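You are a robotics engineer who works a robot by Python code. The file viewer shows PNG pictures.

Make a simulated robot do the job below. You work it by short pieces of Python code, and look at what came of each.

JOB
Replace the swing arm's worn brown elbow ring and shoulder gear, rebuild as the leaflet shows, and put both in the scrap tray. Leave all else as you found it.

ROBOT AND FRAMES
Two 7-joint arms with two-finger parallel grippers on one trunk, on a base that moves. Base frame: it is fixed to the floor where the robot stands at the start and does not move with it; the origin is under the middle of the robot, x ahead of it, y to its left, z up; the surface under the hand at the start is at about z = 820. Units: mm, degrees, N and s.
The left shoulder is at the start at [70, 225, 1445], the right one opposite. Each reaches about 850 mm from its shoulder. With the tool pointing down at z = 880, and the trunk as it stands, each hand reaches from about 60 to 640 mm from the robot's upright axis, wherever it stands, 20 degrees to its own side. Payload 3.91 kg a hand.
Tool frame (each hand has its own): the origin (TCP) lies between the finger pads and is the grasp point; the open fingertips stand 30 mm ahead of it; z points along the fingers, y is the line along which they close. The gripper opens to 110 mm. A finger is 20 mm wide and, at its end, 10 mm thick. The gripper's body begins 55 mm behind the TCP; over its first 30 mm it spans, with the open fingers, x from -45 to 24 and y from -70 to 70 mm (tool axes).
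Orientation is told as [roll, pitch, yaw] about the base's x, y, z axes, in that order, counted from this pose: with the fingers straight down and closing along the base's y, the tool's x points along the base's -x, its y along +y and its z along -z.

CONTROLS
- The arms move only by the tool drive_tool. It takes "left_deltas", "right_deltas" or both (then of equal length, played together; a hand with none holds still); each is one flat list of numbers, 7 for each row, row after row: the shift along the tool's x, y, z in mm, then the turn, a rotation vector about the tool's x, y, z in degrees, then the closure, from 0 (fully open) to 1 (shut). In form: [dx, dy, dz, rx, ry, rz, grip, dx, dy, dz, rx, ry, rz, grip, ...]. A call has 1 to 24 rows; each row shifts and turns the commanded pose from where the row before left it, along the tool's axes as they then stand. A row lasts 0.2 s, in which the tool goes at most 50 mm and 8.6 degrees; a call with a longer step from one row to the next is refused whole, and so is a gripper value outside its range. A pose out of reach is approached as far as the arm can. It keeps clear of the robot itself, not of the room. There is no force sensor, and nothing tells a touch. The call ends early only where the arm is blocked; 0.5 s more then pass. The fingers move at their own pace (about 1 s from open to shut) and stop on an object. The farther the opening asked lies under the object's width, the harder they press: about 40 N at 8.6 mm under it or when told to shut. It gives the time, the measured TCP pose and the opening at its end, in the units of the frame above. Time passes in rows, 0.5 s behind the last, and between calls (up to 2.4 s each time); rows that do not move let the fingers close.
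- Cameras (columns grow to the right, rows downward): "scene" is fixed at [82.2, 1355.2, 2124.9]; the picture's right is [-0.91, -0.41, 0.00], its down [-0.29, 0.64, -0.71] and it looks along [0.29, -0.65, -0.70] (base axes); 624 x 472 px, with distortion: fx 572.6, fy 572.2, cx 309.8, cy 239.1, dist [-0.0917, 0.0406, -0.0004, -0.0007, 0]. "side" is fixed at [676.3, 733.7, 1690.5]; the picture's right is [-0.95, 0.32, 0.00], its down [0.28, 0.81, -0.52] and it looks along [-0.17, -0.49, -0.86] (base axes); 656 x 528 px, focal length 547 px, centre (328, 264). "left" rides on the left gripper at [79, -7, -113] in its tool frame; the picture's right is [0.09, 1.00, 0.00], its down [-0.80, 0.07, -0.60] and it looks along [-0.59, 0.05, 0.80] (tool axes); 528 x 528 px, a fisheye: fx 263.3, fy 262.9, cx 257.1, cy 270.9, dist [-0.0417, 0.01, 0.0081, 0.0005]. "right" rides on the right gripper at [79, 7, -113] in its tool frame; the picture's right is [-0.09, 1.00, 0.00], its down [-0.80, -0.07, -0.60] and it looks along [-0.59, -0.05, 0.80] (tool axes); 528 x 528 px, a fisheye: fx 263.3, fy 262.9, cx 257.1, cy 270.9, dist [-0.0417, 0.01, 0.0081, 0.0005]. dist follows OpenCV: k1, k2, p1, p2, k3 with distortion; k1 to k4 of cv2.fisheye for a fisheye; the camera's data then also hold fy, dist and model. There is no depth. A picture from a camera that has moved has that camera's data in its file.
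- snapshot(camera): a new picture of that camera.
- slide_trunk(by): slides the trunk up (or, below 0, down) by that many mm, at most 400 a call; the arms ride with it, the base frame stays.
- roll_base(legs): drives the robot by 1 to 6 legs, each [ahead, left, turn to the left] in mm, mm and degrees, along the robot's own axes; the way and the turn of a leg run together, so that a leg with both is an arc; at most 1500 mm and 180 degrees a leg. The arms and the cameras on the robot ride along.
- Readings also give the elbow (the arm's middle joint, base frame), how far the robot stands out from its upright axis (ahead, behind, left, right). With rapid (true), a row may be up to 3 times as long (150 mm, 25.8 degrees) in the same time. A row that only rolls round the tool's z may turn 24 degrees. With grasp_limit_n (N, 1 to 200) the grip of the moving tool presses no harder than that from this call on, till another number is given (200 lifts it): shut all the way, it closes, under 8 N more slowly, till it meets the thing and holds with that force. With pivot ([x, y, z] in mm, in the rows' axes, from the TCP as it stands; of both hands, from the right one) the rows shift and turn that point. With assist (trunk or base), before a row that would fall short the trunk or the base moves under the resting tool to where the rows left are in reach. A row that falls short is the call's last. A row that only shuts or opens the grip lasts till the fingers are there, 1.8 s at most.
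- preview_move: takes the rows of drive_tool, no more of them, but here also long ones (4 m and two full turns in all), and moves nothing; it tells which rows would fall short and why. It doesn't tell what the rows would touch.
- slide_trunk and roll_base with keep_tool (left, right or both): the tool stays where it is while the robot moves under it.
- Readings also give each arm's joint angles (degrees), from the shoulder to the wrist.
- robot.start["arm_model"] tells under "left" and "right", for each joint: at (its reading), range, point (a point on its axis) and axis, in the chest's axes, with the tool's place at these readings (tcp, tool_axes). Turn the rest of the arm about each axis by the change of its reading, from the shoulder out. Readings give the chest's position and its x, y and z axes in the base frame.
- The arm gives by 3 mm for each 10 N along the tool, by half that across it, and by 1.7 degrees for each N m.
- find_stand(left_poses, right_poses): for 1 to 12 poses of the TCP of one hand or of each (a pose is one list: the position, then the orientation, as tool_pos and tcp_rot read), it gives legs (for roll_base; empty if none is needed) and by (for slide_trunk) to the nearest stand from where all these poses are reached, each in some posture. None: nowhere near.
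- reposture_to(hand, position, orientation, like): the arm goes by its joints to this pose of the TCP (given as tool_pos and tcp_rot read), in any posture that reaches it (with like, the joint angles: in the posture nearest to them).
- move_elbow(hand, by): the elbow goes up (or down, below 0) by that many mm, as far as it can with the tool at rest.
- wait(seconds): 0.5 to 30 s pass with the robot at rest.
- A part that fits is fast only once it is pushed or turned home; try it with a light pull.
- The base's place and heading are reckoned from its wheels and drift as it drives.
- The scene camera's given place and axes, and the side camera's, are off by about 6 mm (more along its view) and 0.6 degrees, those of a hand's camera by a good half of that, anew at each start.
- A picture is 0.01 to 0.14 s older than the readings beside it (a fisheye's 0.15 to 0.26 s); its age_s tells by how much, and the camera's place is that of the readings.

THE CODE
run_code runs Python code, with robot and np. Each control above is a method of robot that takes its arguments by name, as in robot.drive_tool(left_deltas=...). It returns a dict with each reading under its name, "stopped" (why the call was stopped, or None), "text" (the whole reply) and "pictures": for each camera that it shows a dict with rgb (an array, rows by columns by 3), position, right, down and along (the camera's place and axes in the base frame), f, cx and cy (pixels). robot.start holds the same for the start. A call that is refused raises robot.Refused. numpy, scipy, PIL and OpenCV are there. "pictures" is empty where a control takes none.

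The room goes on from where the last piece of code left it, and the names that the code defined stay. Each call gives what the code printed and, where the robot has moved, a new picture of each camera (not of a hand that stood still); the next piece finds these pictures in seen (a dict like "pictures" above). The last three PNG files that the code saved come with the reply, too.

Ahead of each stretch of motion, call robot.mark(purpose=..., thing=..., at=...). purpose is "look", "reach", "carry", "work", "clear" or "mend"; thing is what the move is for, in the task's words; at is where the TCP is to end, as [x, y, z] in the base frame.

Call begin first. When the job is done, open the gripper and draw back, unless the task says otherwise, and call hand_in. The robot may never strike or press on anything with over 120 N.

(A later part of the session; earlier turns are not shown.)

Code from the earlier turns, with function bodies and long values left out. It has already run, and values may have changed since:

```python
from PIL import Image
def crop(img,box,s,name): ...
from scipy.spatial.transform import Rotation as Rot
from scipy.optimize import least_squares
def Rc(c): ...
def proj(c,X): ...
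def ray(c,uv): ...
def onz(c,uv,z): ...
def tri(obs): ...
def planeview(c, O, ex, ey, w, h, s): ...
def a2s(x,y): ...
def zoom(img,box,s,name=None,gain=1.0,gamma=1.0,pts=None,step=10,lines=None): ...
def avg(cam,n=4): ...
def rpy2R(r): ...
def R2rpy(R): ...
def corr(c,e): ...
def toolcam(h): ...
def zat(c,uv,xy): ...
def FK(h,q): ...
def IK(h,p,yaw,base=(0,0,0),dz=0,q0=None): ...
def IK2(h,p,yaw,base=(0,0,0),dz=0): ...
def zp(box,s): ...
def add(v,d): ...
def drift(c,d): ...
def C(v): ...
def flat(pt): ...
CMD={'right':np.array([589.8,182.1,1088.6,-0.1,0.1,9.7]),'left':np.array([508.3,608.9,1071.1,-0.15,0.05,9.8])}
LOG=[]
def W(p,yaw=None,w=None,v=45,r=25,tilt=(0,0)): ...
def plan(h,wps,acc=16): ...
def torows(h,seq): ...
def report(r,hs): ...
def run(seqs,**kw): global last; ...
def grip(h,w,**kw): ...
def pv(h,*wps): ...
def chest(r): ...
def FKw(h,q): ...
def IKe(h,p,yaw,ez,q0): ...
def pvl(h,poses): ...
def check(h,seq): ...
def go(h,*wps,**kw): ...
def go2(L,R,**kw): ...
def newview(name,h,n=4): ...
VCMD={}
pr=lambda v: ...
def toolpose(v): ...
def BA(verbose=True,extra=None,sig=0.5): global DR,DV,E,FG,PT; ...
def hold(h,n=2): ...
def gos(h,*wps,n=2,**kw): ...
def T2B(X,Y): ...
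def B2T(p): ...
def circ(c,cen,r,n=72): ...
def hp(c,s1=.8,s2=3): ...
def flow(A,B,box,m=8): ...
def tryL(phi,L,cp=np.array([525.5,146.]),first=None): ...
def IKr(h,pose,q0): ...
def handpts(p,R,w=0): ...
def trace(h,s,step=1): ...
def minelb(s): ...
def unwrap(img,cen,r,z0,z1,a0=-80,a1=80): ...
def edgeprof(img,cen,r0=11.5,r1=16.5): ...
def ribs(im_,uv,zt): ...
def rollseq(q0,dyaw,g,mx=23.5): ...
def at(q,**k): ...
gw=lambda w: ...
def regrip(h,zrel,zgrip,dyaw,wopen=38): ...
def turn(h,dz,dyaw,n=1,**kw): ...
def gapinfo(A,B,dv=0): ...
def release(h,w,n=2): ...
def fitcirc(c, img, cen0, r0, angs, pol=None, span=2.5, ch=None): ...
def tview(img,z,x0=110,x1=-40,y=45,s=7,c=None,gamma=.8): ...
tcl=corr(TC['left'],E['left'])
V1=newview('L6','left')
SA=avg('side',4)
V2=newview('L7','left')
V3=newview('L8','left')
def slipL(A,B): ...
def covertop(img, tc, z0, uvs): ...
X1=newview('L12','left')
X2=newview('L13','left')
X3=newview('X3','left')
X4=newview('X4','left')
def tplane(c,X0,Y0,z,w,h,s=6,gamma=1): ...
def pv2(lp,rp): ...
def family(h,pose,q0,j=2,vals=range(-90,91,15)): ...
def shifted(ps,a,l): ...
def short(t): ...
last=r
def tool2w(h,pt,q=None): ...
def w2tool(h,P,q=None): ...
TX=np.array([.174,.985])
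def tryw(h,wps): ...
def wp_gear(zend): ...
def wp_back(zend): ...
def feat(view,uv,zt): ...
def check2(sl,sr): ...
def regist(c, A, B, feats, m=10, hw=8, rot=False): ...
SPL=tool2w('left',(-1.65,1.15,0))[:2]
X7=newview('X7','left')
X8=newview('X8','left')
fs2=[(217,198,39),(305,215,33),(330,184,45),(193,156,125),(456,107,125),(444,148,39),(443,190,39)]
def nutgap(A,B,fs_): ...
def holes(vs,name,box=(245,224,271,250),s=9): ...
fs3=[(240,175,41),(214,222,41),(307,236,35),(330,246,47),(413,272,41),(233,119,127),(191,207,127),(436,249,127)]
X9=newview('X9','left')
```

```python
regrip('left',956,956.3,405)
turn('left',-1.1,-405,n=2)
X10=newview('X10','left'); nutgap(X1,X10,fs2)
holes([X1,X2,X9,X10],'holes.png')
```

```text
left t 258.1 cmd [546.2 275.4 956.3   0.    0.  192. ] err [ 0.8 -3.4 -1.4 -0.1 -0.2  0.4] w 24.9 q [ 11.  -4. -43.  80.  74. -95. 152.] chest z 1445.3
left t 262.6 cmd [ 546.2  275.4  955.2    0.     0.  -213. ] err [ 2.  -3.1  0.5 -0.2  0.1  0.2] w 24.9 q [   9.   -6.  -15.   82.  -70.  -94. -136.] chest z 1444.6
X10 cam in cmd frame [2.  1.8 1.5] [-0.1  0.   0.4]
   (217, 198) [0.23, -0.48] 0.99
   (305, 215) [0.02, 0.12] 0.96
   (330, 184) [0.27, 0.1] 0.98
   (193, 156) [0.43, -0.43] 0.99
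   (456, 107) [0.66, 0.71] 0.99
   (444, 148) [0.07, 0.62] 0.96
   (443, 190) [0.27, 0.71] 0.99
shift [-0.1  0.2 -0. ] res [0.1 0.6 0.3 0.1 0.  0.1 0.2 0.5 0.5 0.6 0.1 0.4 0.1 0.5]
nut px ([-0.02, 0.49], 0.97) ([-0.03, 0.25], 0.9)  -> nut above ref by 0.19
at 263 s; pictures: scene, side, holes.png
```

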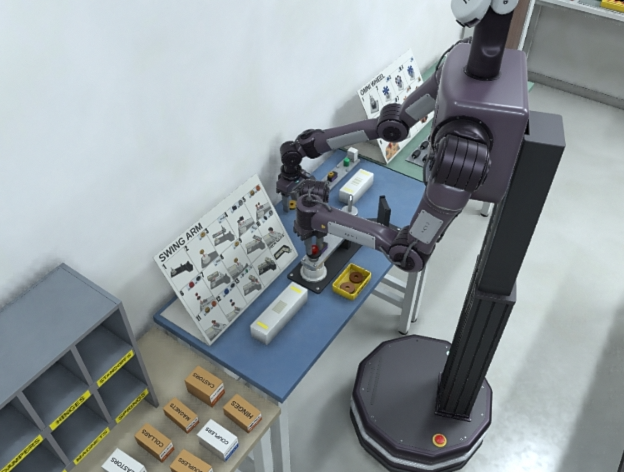

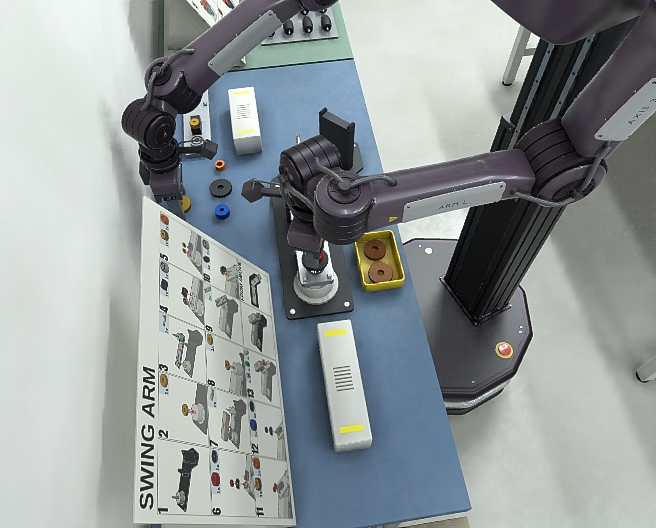

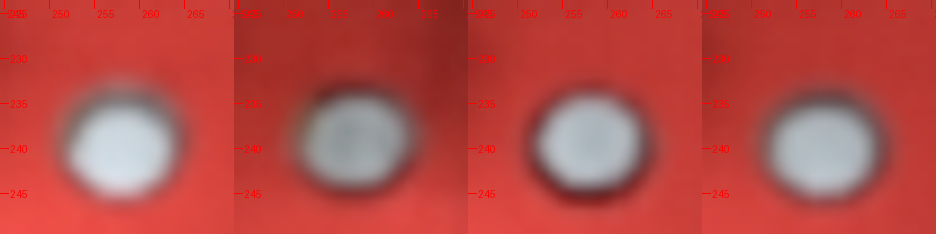

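```python
def yawerr(h):
    return (last[h+'_tcp_rot'][2]-CMD[h][5]+180)%360-180
def tighten(h,ymin,first=0,step=33,w0=None):
    w0=w0 or last[h+'_grip_width']
    if first: turn(h,0,-first,n=0)
    while True:
        if abs(yawerr(h))>0.9 or last[h+'_grip_width']>w0+0.35: print('TIGHT?',yawerr(h),last[h+'_grip_width']); return True
        d=min(step,CMD[h][5]-ymin)
        if d<1: return False
        s=rollseq(CMD[h],-d,1.,mx=12); check(h,s); run({h:s})
regrip('left',955.2,955.0,360)
tighten('left',-213,first=100)
X11=newview('X11','left'); holes([X1,X2,X10,X11],'holes.png')
```

```text
left t 268.2 cmd [546.2 275.4 955.    0.    0.  147. ] err [ 0.8 -2.1  0.2  0.1 -0.4  0.2] w 24.9 q [ 10.  -3. -43.  82.  69. -95. 111.] chest z 1445.6
left t 269.8 cmd [546.2 275.4 955.    0.    0.   47. ] err [ 3.  -2.5 -0.5  0.  -0.2 -0.1] w 24.9 q [  4.  -0. -34.  90.  23. -93.  49.] chest z 1445.7
left t 270.9 cmd [546.2 275.4 955.    0.    0.   14. ] err [ 4.2 -3.   0.   0.1 -0.3 -0.5] w 24.9 q [  2.  -1. -31.  91.   7. -93.  28.] chest z 1445.6
left t 271.9 cmd [546.2 275.4 955.    0.    0.  -19. ] err [ 4.  -3.8 -0.4  0.  -0.2 -0.1] w 24.9 q [  2.  -1. -28.  91.  -8. -93.   6.] chest z 1445.7
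left t 273.1 cmd [546.2 275.4 955.    0.    0.  -52. ] err [ 3.  -6.5  0.3  0.2 -0.3 -0.6] w 24.9 q [  2.  -2. -24.  90. -23. -93. -15.] chest z 1445.3
left t 274.3 cmd [546.2 275.4 955.    0.    0.  -85. ] err [ 2.1 -5.5 -0.2  0.1 -0.2  0.9] w 25.0 q [  4.  -3. -21.  88. -38. -93. -35.] chest z 1445.3
TIGHT? 0.9000000000000057 25.0
X11 cam in cmd frame [-5.2 -0.9  1.5] [ 0.1 -0.7  0.8]
at 274 s; pictures: scene, left, side, holes.png
```

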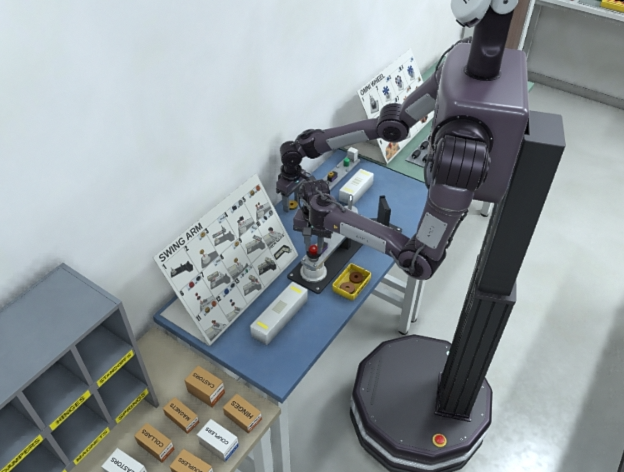

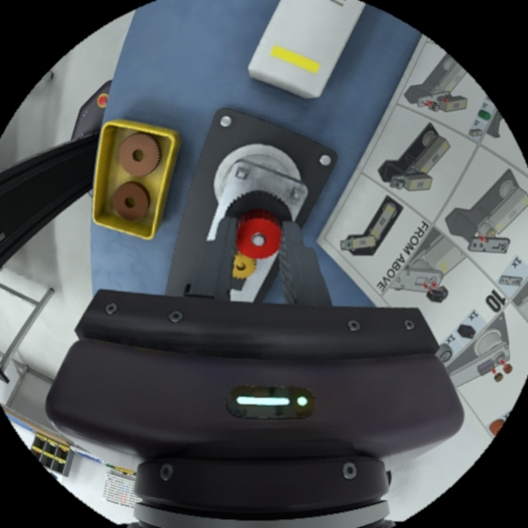

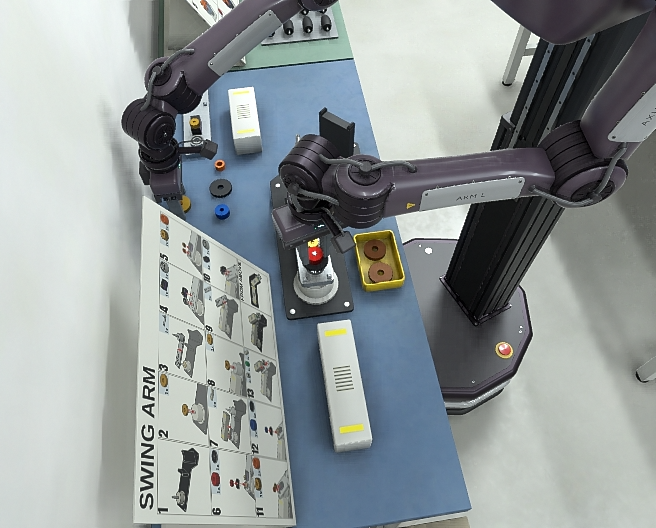

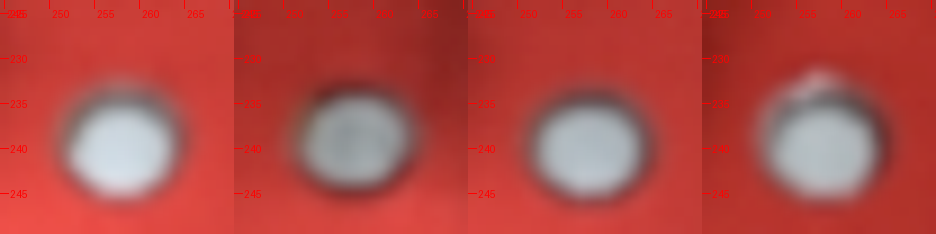

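```python
s=rollseq(CMD['left'],-10,1.,mx=5); run({'left':s+[s[-1]]})
X12=newview('X12','left')
im=Image.new('RGB',(1440,720)); im.paste(zoom(X11,(220,195,300,275),9,gamma=.7),(0,0)); im.paste(zoom(X12,(220,195,300,275),9,gamma=.7),(720,0)); im.save('x12.png')
```

```text
left t 275.2 cmd [546.2 275.4 955.    0.    0.  -95. ] err [ 3.  -1.9 -0.5  0.2  0.1  0.7] w 26.6 q [  4.  -4. -20.  88. -43. -93. -41.] chest z 1443.7
X12 cam in cmd frame [-2.  -0.1  0.9] [-0.1 -0.8  0.6]
at 275 s; pictures: scene, left, side, x12.png
```

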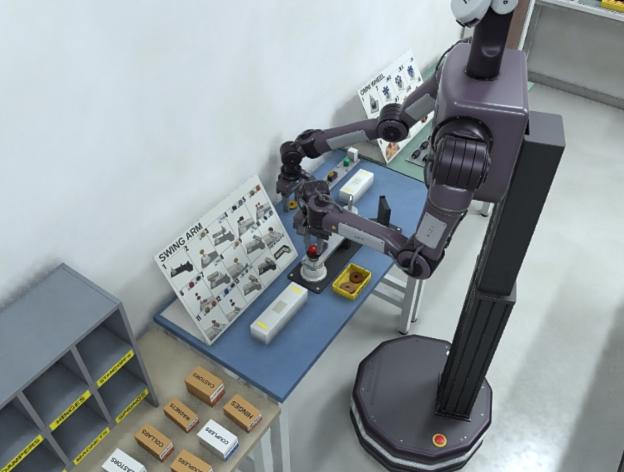

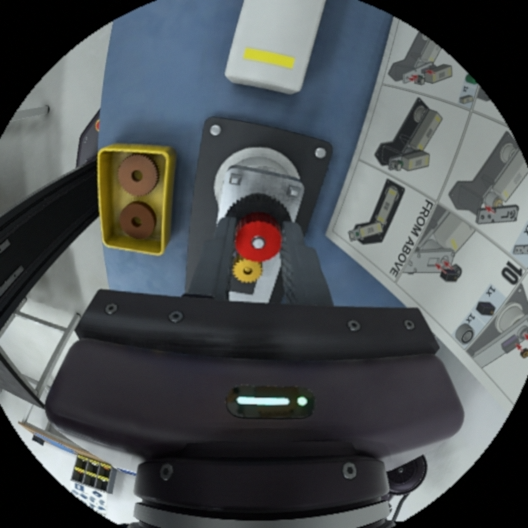

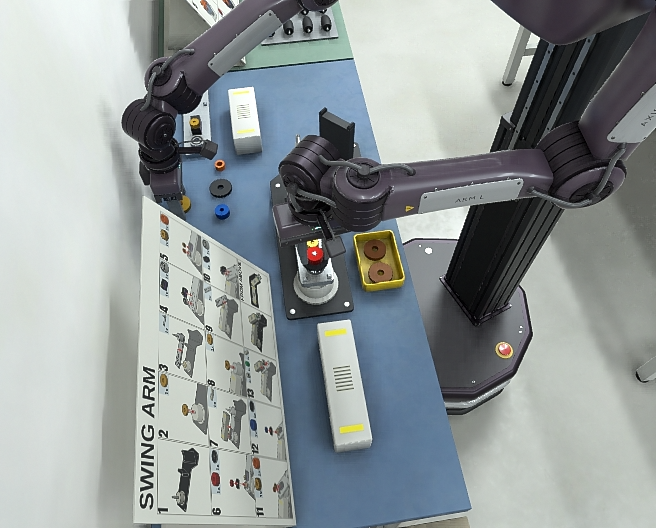

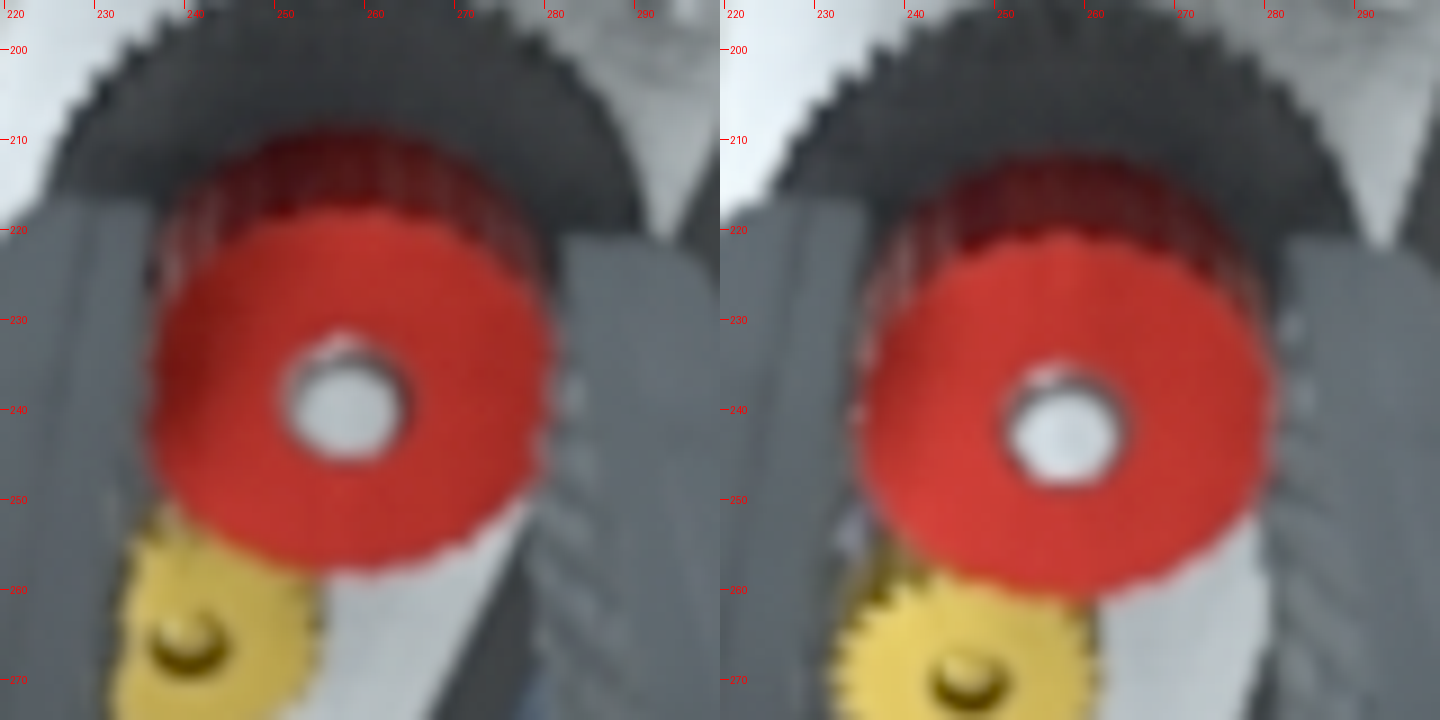

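```python
robot.mark(purpose='work',thing='red nut (light pull to check)',at=[*SPL,958])
gos('left',W((None,None,958),v=4),n=1)
X13=newview('X13','left')
print('nut in hand',flow(X12,X13,(240,248,276,266)),'scene',flow(X12,X13,(226,170,246,190)),flow(X12,X13,(234,260,262,286)))
for L_ in LOG:
    if (L_[1]=='left' and 125<L_[0]<147) or (L_[1]=='right' and L_[0]<19): print(L_[0],L_[1],L_[2].round(1),L_[3].round(1),L_[4])
```

```text
left t 275.7 cmd [546.2 275.4 958.    0.    0.  -95. ] err [ 3.  -1.9 -3.4  0.   0.1  0.4] w 26.6 q [  4.  -4. -20.  88. -43. -93. -41.] chest z 1445.5
X13 cam in cmd frame [-1.5 -0.1  3.8] [-0.1 -0.5  0.5]
nut in hand ([0.6, 0.22], 0.96) scene ([-1.19, 1.1], 0.96) ([1.32, 0.54], 0.96)
3.8 right [ 476.5   50.2 1052.     0.     0.    34.7] [106.4 125.   35.   -0.2   0.1 -23.6] 84.2
8.6 right [ 476.5   50.2 1055.     0.     0.  -145.3] [ 0.3 -0.4 -1.4  0.   0.2 -0.2] 84.2
9.7 right [ 475.5   50.6  994.5    0.     0.  -146.2] [ 2.5  0.8 -1.2 -0.1 -0.1  0.3] 84.2
11.0 right [ 475.5   50.6  994.5    0.     0.  -146.2] [ 1.4 -0.1 -0.7  0.  -0.2  0.4] 55.7
12.1 right [ 475.5   50.6 1010.     0.     0.  -146.2] [ 0.5 -0.4 -2.   0.  -0.2  0.3] 55.7
16.3 right [ 567.8 -147.9  858.     0.     0.  -100. ] [ 1.6 -0.6 -0.8  0.  -0.1  0.3] 55.7
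17.3 right [ 567.8 -147.9  858.     0.     0.  -100. ] [ 0.9 -0.9 -1.2 -0.1 -0.1  0.3] 75.4
135.2 left [ 535.8  203.5  985.     0.     0.  -100.6] [ 0.3 -0.8  0.1  0.  -0.1  0. ] 79.7
136.4 left [ 536.3  206.2  928.5    0.     0.  -100.3] [-0.7 -1.5 -0.3 -0.3  0.1  0.4] 79.7
137.7 left [ 536.3  206.2  928.5    0.     0.  -100.3] [-0.4 -1.4 -0.3 -0.2  0.2 -0.2] 55.6
139.3 left [ 536.3  206.2  942.     0.     0.  -100.3] [-1.4 -1.8  0.5 -0.2 -0.1 -0.2] 55.6
140.2 left [ 536.3  206.2  953.     0.     0.  -100.3] [-1.  -1.3 -1.3 -0.2 -0.2 -0.2] 55.6
144.7 left [ 566.7  467.   870.5    0.     0.  -100.3] [-2.  -0.1  0.9  0.   0.1 -0.1] 55.2
146.6 left [ 566.7  467.   872.     0.     0.  -100.3] [-1.1 -1.7  0.7 -0.1  0.1 -0.2] 78.6
at 276 s; pictures: scene, side
```

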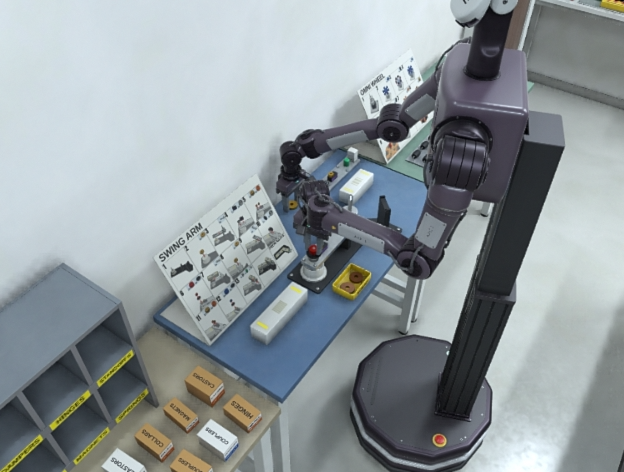

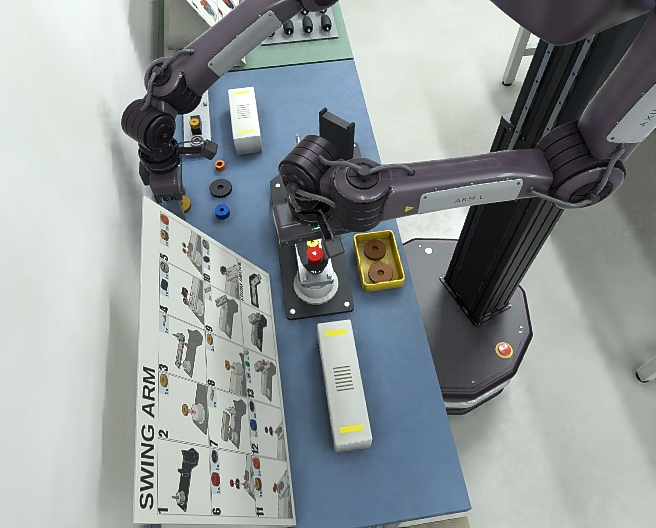

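```python
UP=np.array([566.7,467.0])+np.array([-1.8,2.2])
robot.mark(purpose='reach',thing='upper arm cover',at=[*UP,859])
run({'left':[(CMD['left'].copy(),gw(50))]})
gos('left',W((*SPL,985),w=78,v=30,r=15),W((UP[0]-2,UP[1]-15,975),yaw=-100.3,v=45,r=35),W((*UP,912),v=35),n=1)
V6=newview('V6','left')
print([(k,VCMD[k]) for k in ('V0','V1','V2','V3','V4','V5') if k in VCMD])
tview(V6,912-871,x0=120,x1=-90,y=45,s=5,c=tcl).save('v6.png')
tview(V1,-11.5,x0=120,x1=-90,y=45,s=5,c=tcl).save('v1.png')
```

```text
left t 276.8 cmd [546.2 275.4 958.    0.    0.  -95. ] err [ 2.6 -2.8  0.3  0.1  0.1 -0.1] w 50.6 q [  4.  -4. -19.  88. -43. -94. -42.] chest z 1446.1
left t 279.6 cmd [ 564.9  469.2  912.     0.     0.  -100.3] err [ 2.1 -2.4  0.5 -0.2  0.2  0.2] w 78.4 q [  8.   5.   3.  78. -49. -84. -65.] chest z 1444.6
V6 cam in cmd frame [-2.9  2.6 -0.5] [-0.3  0.   0.4]
[]
at 280 s; pictures: scene, left, side, v6.png, v1.png
```

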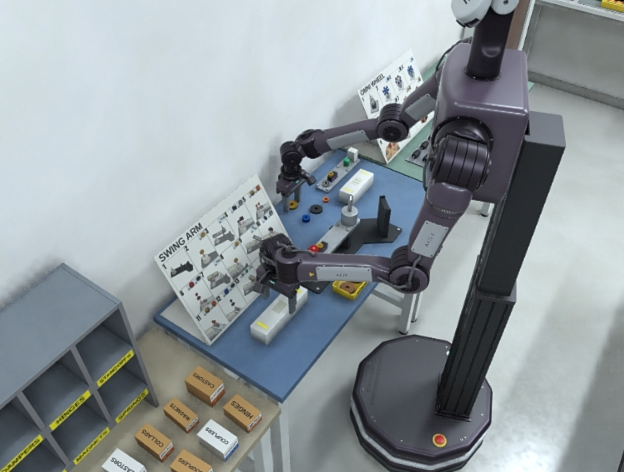

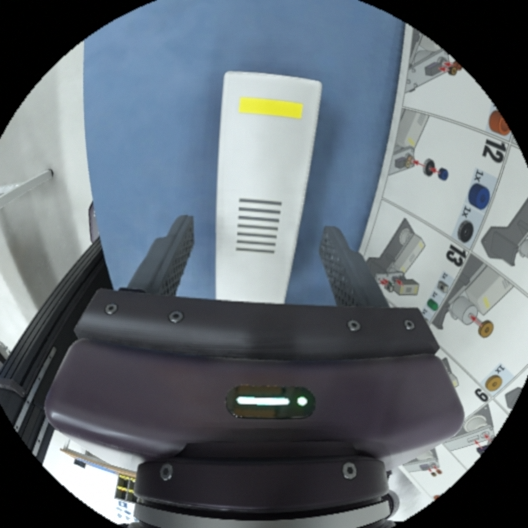

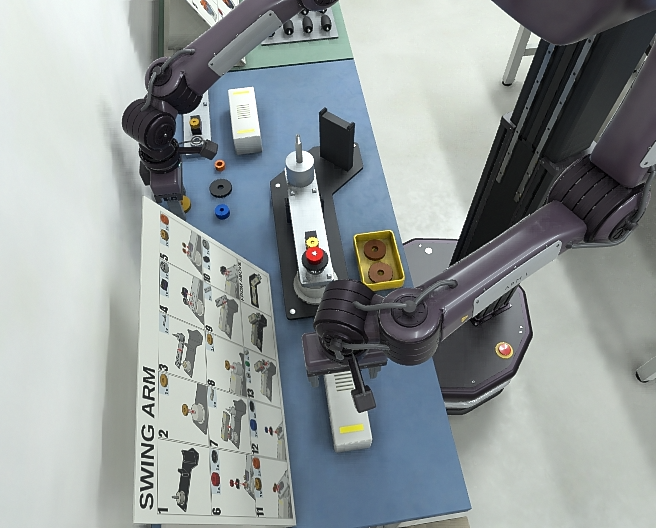

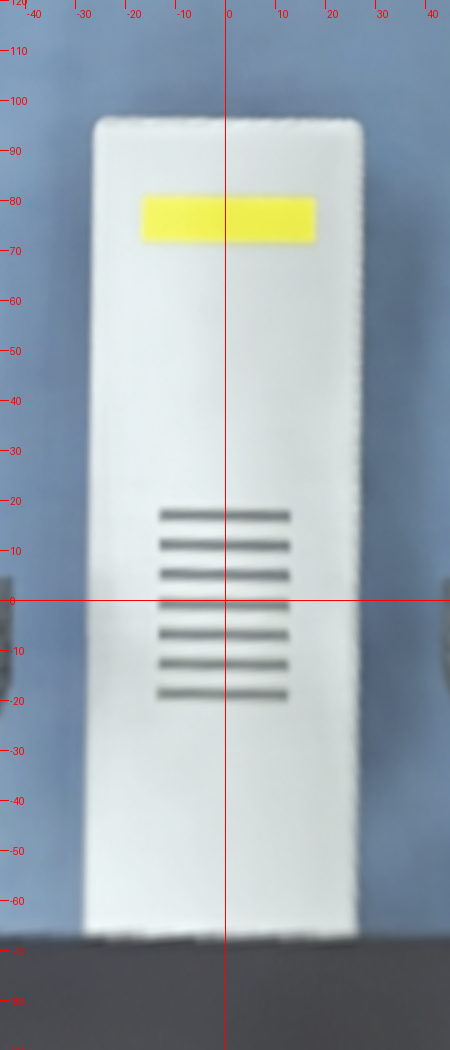

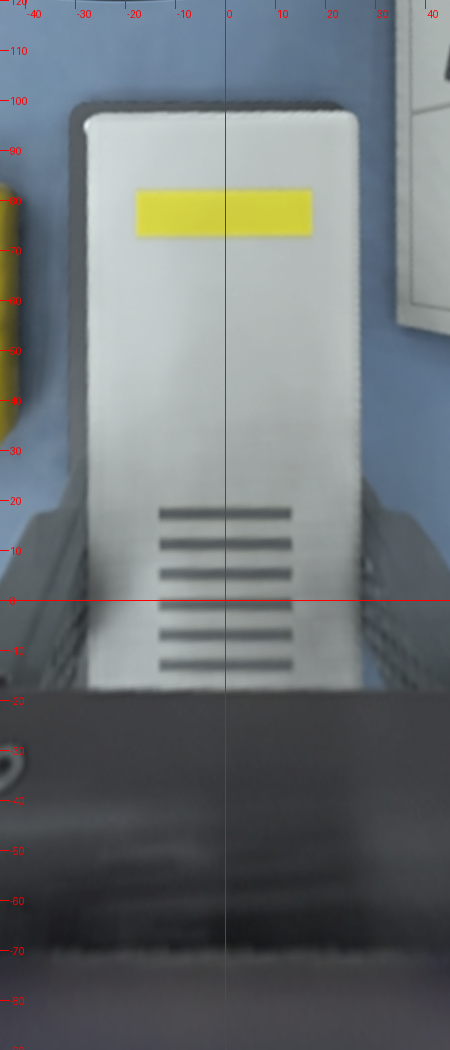

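```python
UP=tool2w('left',(-0.6,-0.2,0))[:2]
gos('left',W((*UP,857.5),yaw=-100.9,w=72,v=30),n=0)
grip('left',0)
V7=newview('V7','left')
cf=[(240,190,-11.5),(282,190,-11.5)]
uvs=proj(tcl,[(17.2,-13,-11.5),(17.2,13,-11.5),(-7,-13,-11.5),(-7,13,-11.5),(82,-17.5,-11.5),(82,17,-11.5),(73,-17.5,-11.5),(73,17,-11.5)]); print(uvs.round())
UCF=[(int(round(u)),int(round(v)),-11.5) for u,v in uvs]
regist(tcl,V1,V7,UCF,rot=True,hw=6)
Image.fromarray(np.hstack([V1['rgb'],V7['rgb']])).resize((1584,792),Image.BICUBIC).save('v7.png')
```

```text
left t 281.0 cmd [ 564.6  468.6  857.5    0.     0.  -100.9] err [ 0.  -1.5  0.6 -0.4  0.1  0.3] w 72.3 q [ 10.  11.  -7.  67. -41. -72. -65.] chest z 1444.6
left t 282.3 cmd [ 564.6  468.6  857.5    0.     0.  -100.9] err [ 0.5 -2.   0.9 -0.3  0.2  0.3] w 55.7 q [ 10.  11.  -7.  67. -41. -72. -65.] chest z 1444.6
V7 cam in cmd frame [-2.2  0.3 -1.8] [-0.2  0.   0.6]
[[232. 242.]
 [291. 246.]
 [231. 284.]
 [283. 288.]
 [229.  89.]
 [323. 100.]
 [227. 112.]
 [320. 122.]]
   (232, 242) [0.1, 2.22] 1.0
   (291, 246) [-0.36, 2.65] 0.99
   (231, 284) [-0.15, 1.81] 1.0
   (283, 288) [-0.74, 1.9] 0.99
   (229, 89) [1.26, 3.16] 1.0
   (323, 100) [0.68, 4.03] 1.0
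   (227, 112) [1.17, 3.53] 1.0
   (320, 122) [0.58, 3.93] 1.0
shift [-1.4 -0.   0.2  0.4] res [0.  0.1 0.  0.  0.  0.1 0.1 0.1 0.  0.2 0.  0.  0.  0.2 0.1 0. ]
at 282 s; pictures: scene, left, side, v7.png
```

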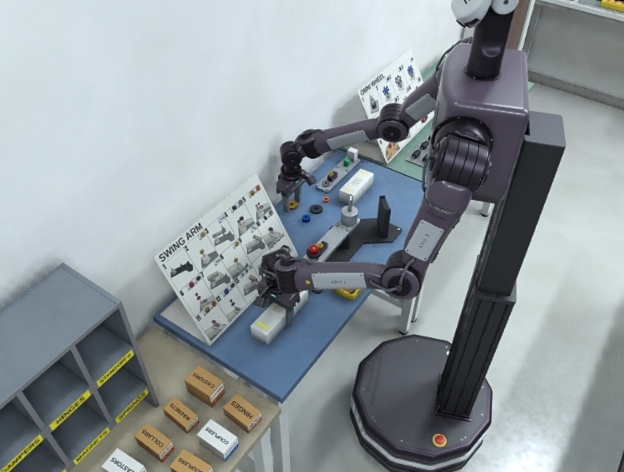

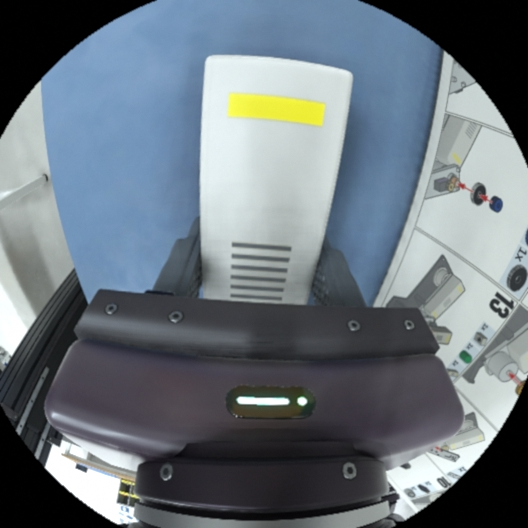

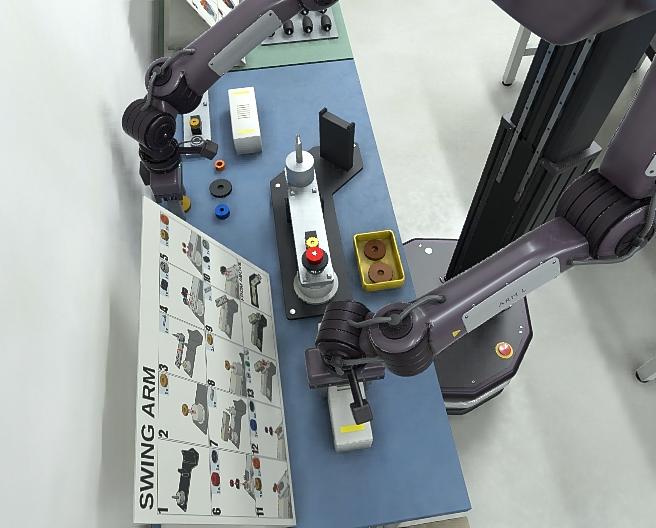

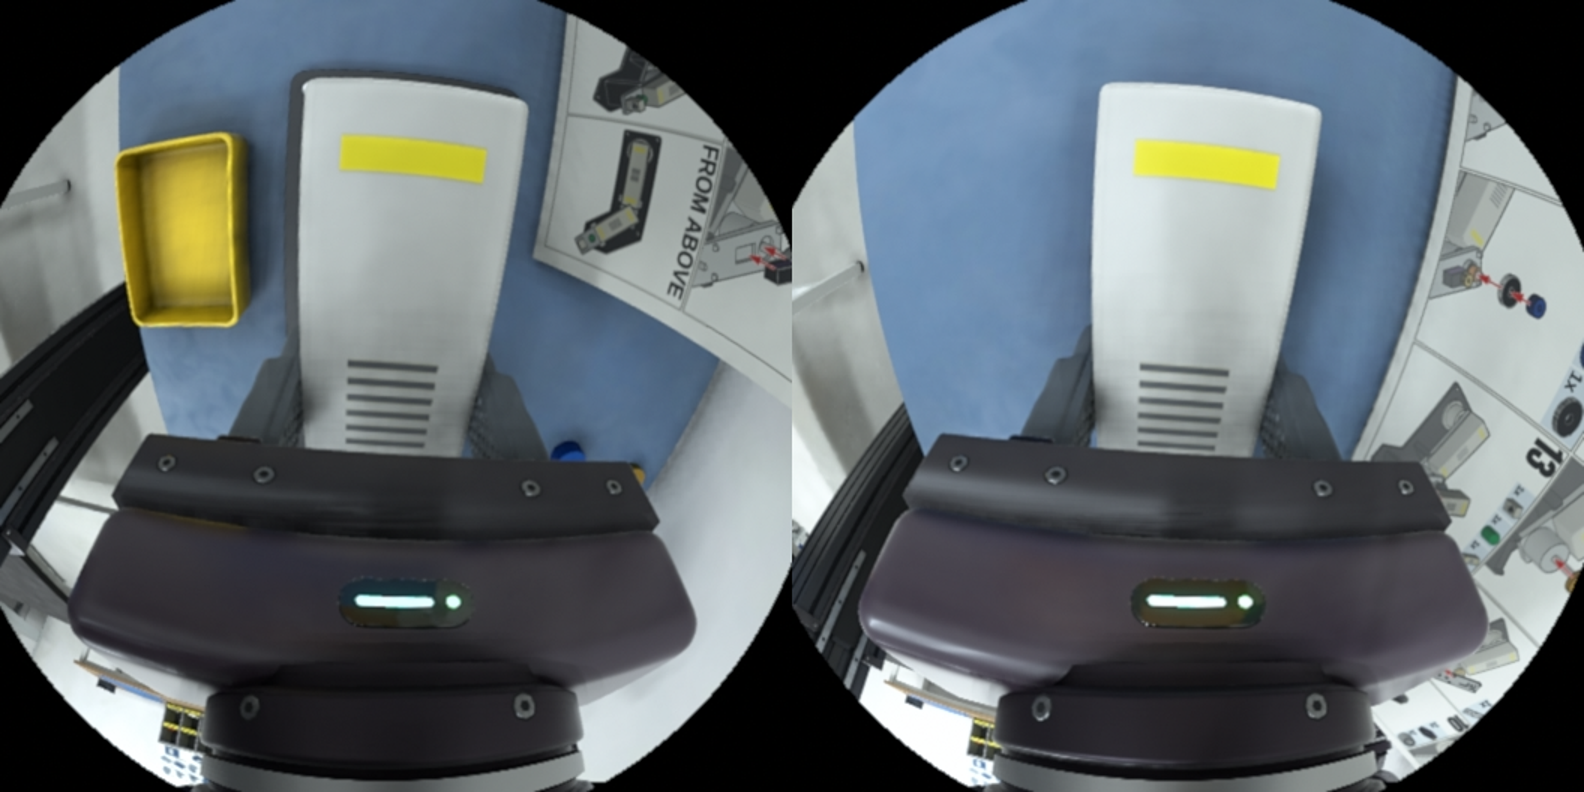

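```python
UC2=np.array([536.3,206.2])+np.array([-2.0,2.2])+1.4*TX
robot.mark(purpose='carry',thing='upper arm cover onto the upper link',at=[*UC2,928.5])
print(tryw('left',[W((*UP,900),v=25,r=10),W((UP[0]-4,UP[1]-25,990),v=40,r=40),W((*UC2,992),yaw=-100.0,v=40,r=16),W((*UC2,920),v=20)]))
gos('left',W((*UP,900),v=25,r=10),W((UP[0]-4,UP[1]-25,990),v=40,r=40),W((*UC2,992),yaw=-100.0,v=40,r=16),W((*UC2,968),v=18),n=2)
V8=newview('V8','left')
regist(tcl,V1,V8,UCF,rot=True,hw=6)
Image.fromarray(np.hstack([V3['rgb'],V8['rgb']])).resize((1584,792),Image.BICUBIC).save('v7.png')
```

```text
ok 17
left t 286.2 cmd [ 534.5  209.8  968.     0.     0.  -100. ] err [ 2.7 -2.5 -0.4 -0.1  0.3  0. ] w 55.7 q [  5.  -6. -30.  87. -34. -95. -46.] chest z 1446.1
V8 cam in cmd frame [-1.3  2.5 -0.7] [-0.3  0.   0.1]
   (232, 242) [0.05, 2.29] 1.0
   (291, 246) [-0.36, 2.68] 1.0
   (231, 284) [-0.02, 1.9] 0.99
   (283, 288) [-0.77, 1.97] 1.0
   (229, 89) [1.35, 3.37] 1.0
   (323, 100) [0.7, 4.1] 1.0
   (227, 112) [1.33, 3.49] 1.0
   (320, 122) [0.57, 4.0] 1.0
shift [-1.5 -0.   0.3  0.4] res [0.1 0.1 0.  0.  0.1 0.1 0.1 0.  0.  0.1 0.1 0.  0.1 0.1 0.  0. ]
at 286 s; pictures: scene, left, side, v7.png
```

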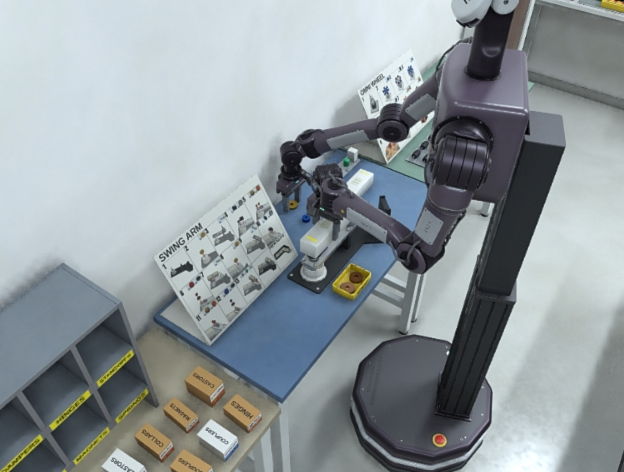

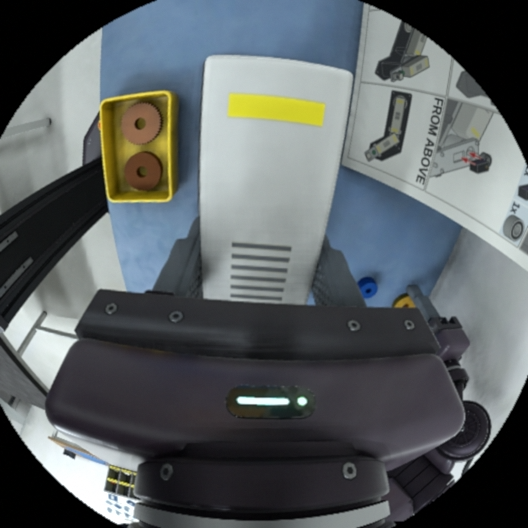

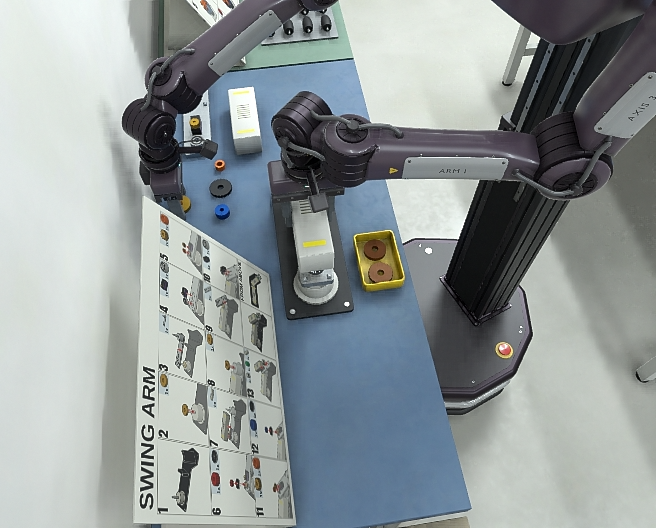

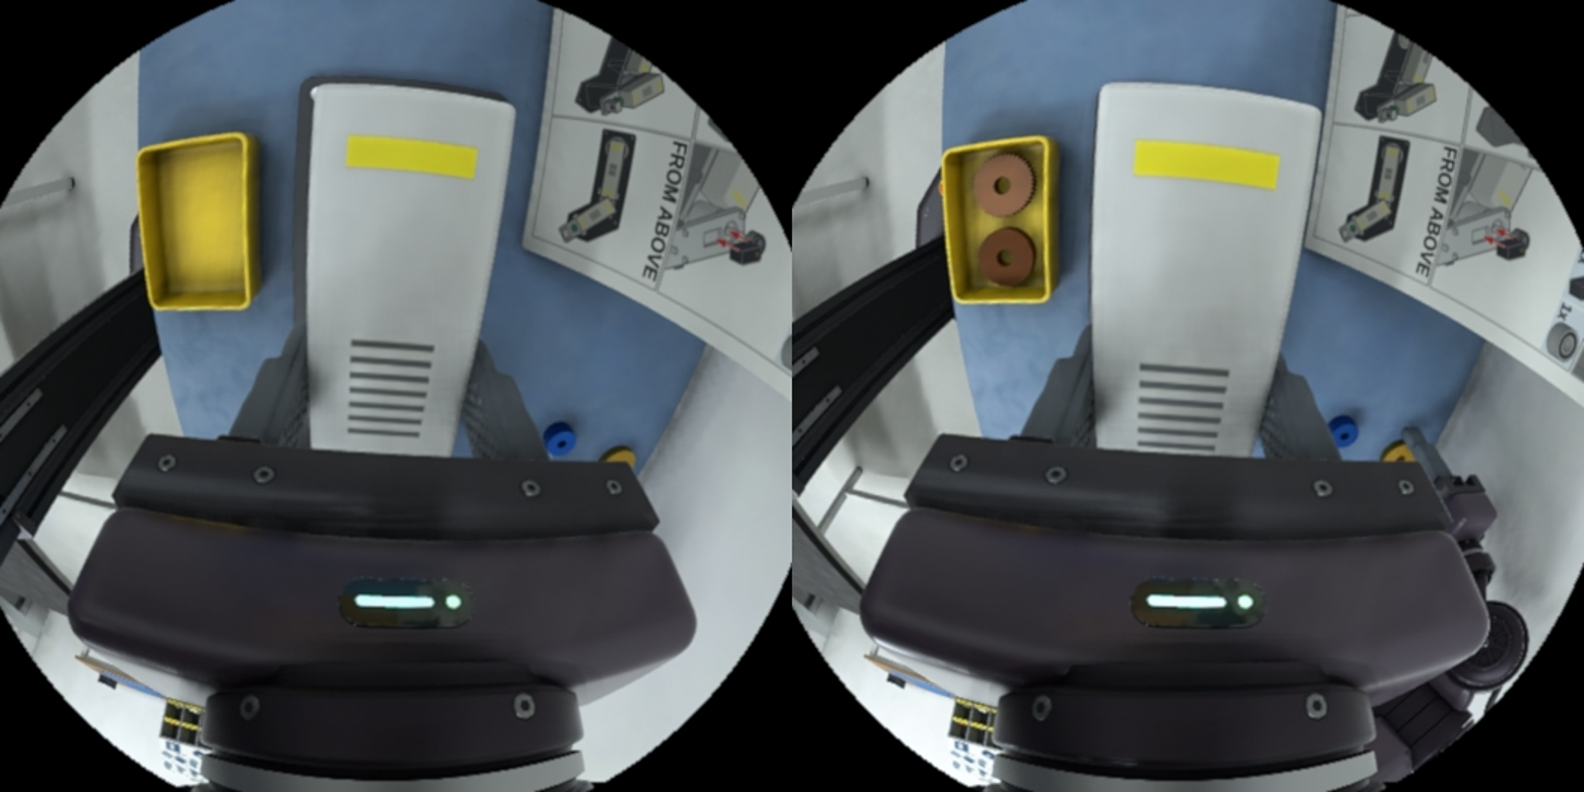

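```python
def track(A,B,uv,hw=8,m=14):
    u,v=int(round(uv[0])),int(round(uv[1])); d,sc_=flow(A,B,(u-hw,v-hw,u+hw+1,v+hw+1),m=m); return np.array(uv,float)+d,sc_
def depths(c,A,B,dz,uvs,mid=None):
    out=[]
    for uv in uvs:
        if mid is not None:
            p1,s1=track(A,mid,uv); 
            u,v=int(round(p1[0])),int(round(p1[1])); d,s2=flow(mid,B,(u-8,v-8,u+9,v+9),m=14); p2=p1+d
        else: p2,s1=track(A,B,uv); s2=1
        r_=ray(c,uv); f=lambda t:(proj(c,c['position']+r_*t[0]+np.array([0,0,dz]))[0]-p2)
        s=least_squares(f,[250.]); X=c['position']+r_*s.x[0]; print(uv,p2.round(1),s1,s2,X.round(1),s.fun.round(2)); out.append(X)
    return np.array(out)
def reg6(c,A,B,X,dof=4,m=14,hw=8):
    U=[];P_=[]
    for x in X:
        p,s_=track(A,B,proj(c,x)[0],m=m,hw=hw)
        if s_>.7: U.append(p);P_.append(x)
    U=np.array(U);P_=np.array(P_)
    def f(x):
        rv=np.zeros(3); rv[2]=x[3]
        if dof==6: rv[:2]=x[4:6]
        e=(proj(c,Rot.from_rotvec(np.radians(rv)).apply(P_)+x[:3])-U).ravel()
        return np.concatenate([e,x[4:]*.5])
    s=least_squares(f,np.zeros(dof),loss='soft_l1',f_scale=.3); print('n',len(U),'shift',s.x.round(2),'res',np.abs(s.fun).round(1)); return s.x
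uvs=[(350,163),(380,152),(410,92),(408,66),(368,78),(432,181),(452,104),(95,104),(165,93),(166,203),(105,203),(373,293)]
X3d=depths(tcl,V3,V1,-24.5,uvs,mid=V2)
reg6(tcl,V3,V8,X3d); reg6(tcl,V3,V8,X3d[[0,1,2,3,4,5,6,11]]); reg6(tcl,V3,V8,X3d,dof=6);
```

```text
(350, 163) [357.4 170.1] 0.98 0.99 [ 31.   91.5 144.3] [ 0.8 -1. ]
(380, 152) [391.2 159.1] 0.98 0.97 [ 52.9 108.5 116.4] [ 0.6 -1.1]
(410, 92) [424.8  92.7] 0.99 0.99 [119.2 125.7 111.9] [ 0.  -0.1]
(408, 66) [423.1  64.4] 0.98 0.97 [143.7 119.5 111.6] [-0.1 -0.5]
(368, 78) [377.5  77. ] 0.98 0.98 [130.1 106.  170.1] [-0.1 -0.4]
(432, 181) [449.1 192.2] 0.98 0.97 [ 47.2 136.6  64.7] [ 0.1 -0.1]
(452, 104) [472.6 107.8] 0.98 0.95 [115.6 139.7  66.4] [ 0.1 -0.6]
(95, 104) [ 81.1 106.2] 0.99 0.98 [  88.1 -166.7  129.5] [-0.1 -0.4]
(165, 93) [154.9  93.3] 0.98 0.98 [ 88.3 -86.8 119.5] [ 0.  -0.8]
(166, 203) [157.8 214.1] 0.99 0.99 [-14.4 -83.8 107.6] [-0.3 -0.2]
(105, 203) [ 94.1 213.9] 0.97 0.94 [ -16.3 -155.9  114. ] [-0.7 -0.8]
(373, 293) [379.  306.2] 0.97 0.65 [-119.3  158.3  122.1] [ 0.1 -0.1]
n 12 shift [-3.4 -0.7 18.1  0.5] res [ 1.3  0.9  0.   0.1  0.9  0.4  0.8  0.1  1.7 18.4  0.1  0.1  0.1  0.4
  0.1  0.1  0.   1.   0.3  0.   0.8  0.1  0.5  1.1]
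n 8 shift [-4.3 -0.8 17.4  0.1] res [ 1.3  0.5  0.1  0.4  0.5  0.5  0.3  0.2  2.3 18.4  0.2  0.2  0.1  0.3
  0.1  0.8]
n 12 shift [-2.4 -1.1 17.4  0.5 -0.1 -0.5] res [ 1.3  0.6  0.   0.2  0.7  0.3  0.6  0.   1.8 18.8  0.3  0.3  0.   0.
  0.1  0.1  0.   0.9  0.7  0.   0.4  0.   0.3  0.1  0.1  0.2]
at 286 s; pictures: none, as the robot has not moved
```

```python
def onplane(c,uv,p0,n):
    d=ray(c,uv); return c['position']+d*((np.array(p0)-c['position'])@n)/(d@n)
nL=np.array([0,1.27,1.]); p0L=(0,84,131)
lf=[(350,163),(380,152),(410,92),(408,66),(432,181),(452,104),(441,124),(420,49),(493,163)]
X3d=np.array([onplane(tcl,uv,p0L,nL) for uv in lf]+[onz(tcl,uv,107) for uv in [(95,104),(165,93),(166,203),(105,203)]]+[onz(tcl,(373,293),119)])
def chain(c,views,X,m=12,hw=7):
    U=proj(c,X); ok=np.ones(len(X),bool)
    for A,B in zip(views[:-1],views[1:]):
        for i in range(len(X)):
            U[i],s_=track(A,B,U[i],m=m,hw=hw); ok[i]&=s_>.75
    return U,ok
def pnp(c,X,U,dof=6,x0=None,wt=.7):
    def f(x):
        rv=np.zeros(3); rv[2]=x[3]
        if dof==6: rv[:2]=x[4:6]
        return np.concatenate([(proj(c,Rot.from_rotvec(np.radians(rv)).apply(X)+x[:3])-U).ravel(),x[4:]*wt])
    s=least_squares(f,np.zeros(dof),loss='soft_l1',f_scale=.3); rv=np.zeros(3); rv[2]=s.x[3]
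    if dof==6: rv[:2]=s.x[4:6]
    print('n',len(U),'x',s.x.round(2),'med/max res',np.median(np.abs(s.fun)).round(2),np.abs(s.fun).max().round(1)); return Rot.from_rotvec(np.radians(rv)),s.x[:3]
def coverr(Vn,views):
    U,ok=chain(tcl,[V3,V2,V1],X3d); R1_,t1=pnp(tcl,X3d[ok],U[ok])
    U,ok=chain(tcl,views,X3d); R8,t8=pnp(tcl,X3d[ok],U[ok])
    seat=np.array([[90,0,30],[0,0,30],[-90,0,30.]])       # cover points in V1's tool frame
    tgt=R8.apply(R1_.inv().apply(seat-t1))+t8
    s=regist(tcl,V1,Vn,UCF[::2]+UCF[1::2],rot=True,hw=6); now=Rot.from_euler('z',s[3],degrees=True).apply(seat)+s[:3]
    print('target - now',(tgt-now).round(2).tolist()); return tgt-now
e_=coverr(V8,[V3,V8])
```

```text
n 11 x [ -0.3  -0.8 -23.7  -0.   -0.3  -0.2] med/max res 0.24 1.0
n 11 x [-2.2 -1.  16.6  0.6 -0.  -0.5] med/max res 0.22 1.5
   (232, 242) [0.05, 2.29] 1.0
   (231, 284) [-0.02, 1.9] 0.99
   (229, 89) [1.35, 3.37] 1.0
   (227, 112) [1.33, 3.49] 1.0
   (291, 246) [-0.36, 2.68] 1.0
   (283, 288) [-0.77, 1.97] 1.0
   (323, 100) [0.7, 4.1] 1.0
   (320, 122) [0.57, 4.0] 1.0
shift [-1.5 -0.   0.3  0.4] res [0.1 0.1 0.1 0.1 0.  0.1 0.1 0.1 0.  0.  0.1 0.  0.1 0.  0.  0. ]
target - now [[-0.73, -0.21, 40.47], [-0.72, -0.47, 40.01], [-0.72, -0.74, 39.56]]
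at 286 s; pictures: none, as the robot has not moved
```

```python
UC2=tool2w('left',(-0.7,-0.5,0))[:2]
gos('left',W((*UC2,962),yaw=-100.15,v=8,r=1),W((*UC2,945),v=10,r=1),W((*UC2,934),v=5),n=2)
V9=newview('V9','left')
e_=coverr(V9,[V3,V2,V9])
```

```text
left t 287.7 cmd [ 533.9  209.2  934.     0.     0.  -100.2] err [ 1.6 -3.4 -0.2 -0.1  0.3  0.2] w 55.7 q [  7.  -4. -33.  82. -32. -89. -44.] chest z 1446.1
V9 cam in cmd frame [-1.3  1.3  0.9] [-0.3 -0.   0.4]
n 11 x [ -0.3  -0.8 -23.7  -0.   -0.3  -0.2] med/max res 0.24 1.0
n 12 x [ -2.2  -0.4 -18.6   0.6  -0.3  -0.1] med/max res 0.26 1.2
   (232, 242) [0.05, 2.31] 1.0
   (231, 284) [0.13, -7.78] 0.99
   (229, 89) [1.36, 3.44] 1.0
   (227, 112) [1.31, 3.49] 1.0
   (291, 246) [-0.35, 2.68] 0.99
   (283, 288) [-0.81, 1.97] 1.0
   (323, 100) [0.72, 4.1] 1.0
   (320, 122) [0.58, 3.97] 1.0
shift [-1.5 -0.   0.4  0.4] res [0.1 0.1 0.3 9.4 0.1 0.  0.  0.1 0.  0.1 0.2 0.1 0.  0.1 0.1 0.1]
target - now [[-0.44, 0.71, 4.55], [-0.43, 0.44, 4.67], [-0.43, 0.18, 4.79]]
at 288 s; pictures: scene, left, side
```

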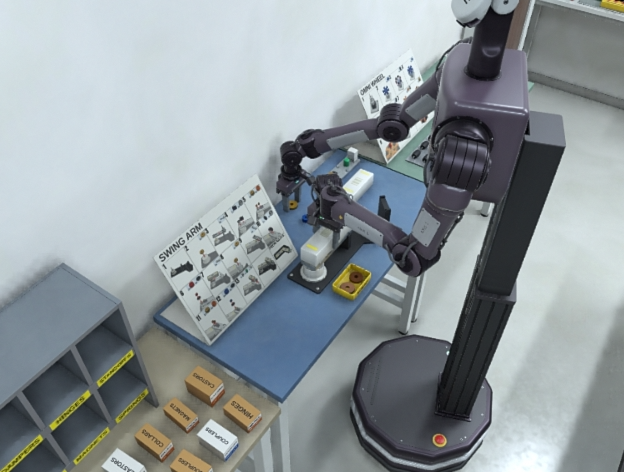

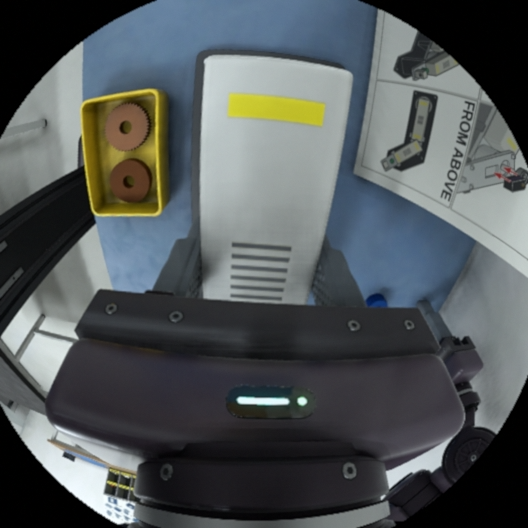

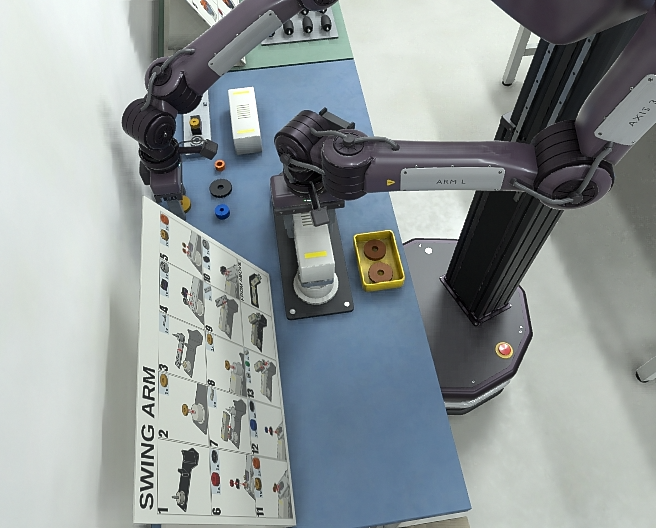

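```python
UC2=tool2w('left',(-0.3,0.3,0))[:2]
robot.mark(purpose='work',thing='upper arm cover (press home)',at=[*UC2,922.5])
gos('left',W((*UC2,922.5),yaw=-100.25,v=4),n=2)
V10=newview('V10','left')
UCF=[(232,242,-11.5),(291,246,-11.5),(229,89,-11.5),(323,100,-11.5),(227,112,-11.5),(320,122,-11.5)]
e_=coverr(V10,[V3,V2,V10])
S8=avg('side',4)
im=Image.new('RGB',(1440,900)); im.paste(zoom(SA,(270,190,360,320),7),(0,0)); im.paste(zoom(S8,(270,190,360,320),7),(720,0)); im.save('s8.png')
```

```text
left t 288.8 cmd [ 534.2  208.8  922.5    0.     0.  -100.2] err [ 2.1 -2.6  6.9 -0.3  0.2  0.1] w 55.7 q [  8.  -4. -33.  80. -32. -88. -44.] chest z 1444.2
V10 cam in cmd frame [-2.4  0.7 -6.1] [-0.3  0.2  0.5]
n 11 x [ -0.3  -0.8 -23.7  -0.   -0.3  -0.2] med/max res 0.24 1.0
n 12 x [ -1.9  -0.6 -22.6   0.5  -0.5   0. ] med/max res 0.3 1.0
   (232, 242) [0.08, 2.31] 1.0
   (229, 89) [1.38, 3.46] 1.0
   (227, 112) [1.31, 3.46] 1.0
   (291, 246) [-0.34, 2.68] 1.0
   (323, 100) [0.7, 4.09] 1.0
   (320, 122) [0.6, 3.98] 1.0
shift [-1.5 -0.   0.3  0.4] res [0.1 0.  0.  0.  0.1 0.1 0.  0.  0.1 0.  0.1 0.1]
target - now [[0.06, 0.53, 0.49], [0.06, 0.37, 0.84], [0.06, 0.2, 1.19]]
at 289 s; pictures: scene, left, side, s8.png
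```

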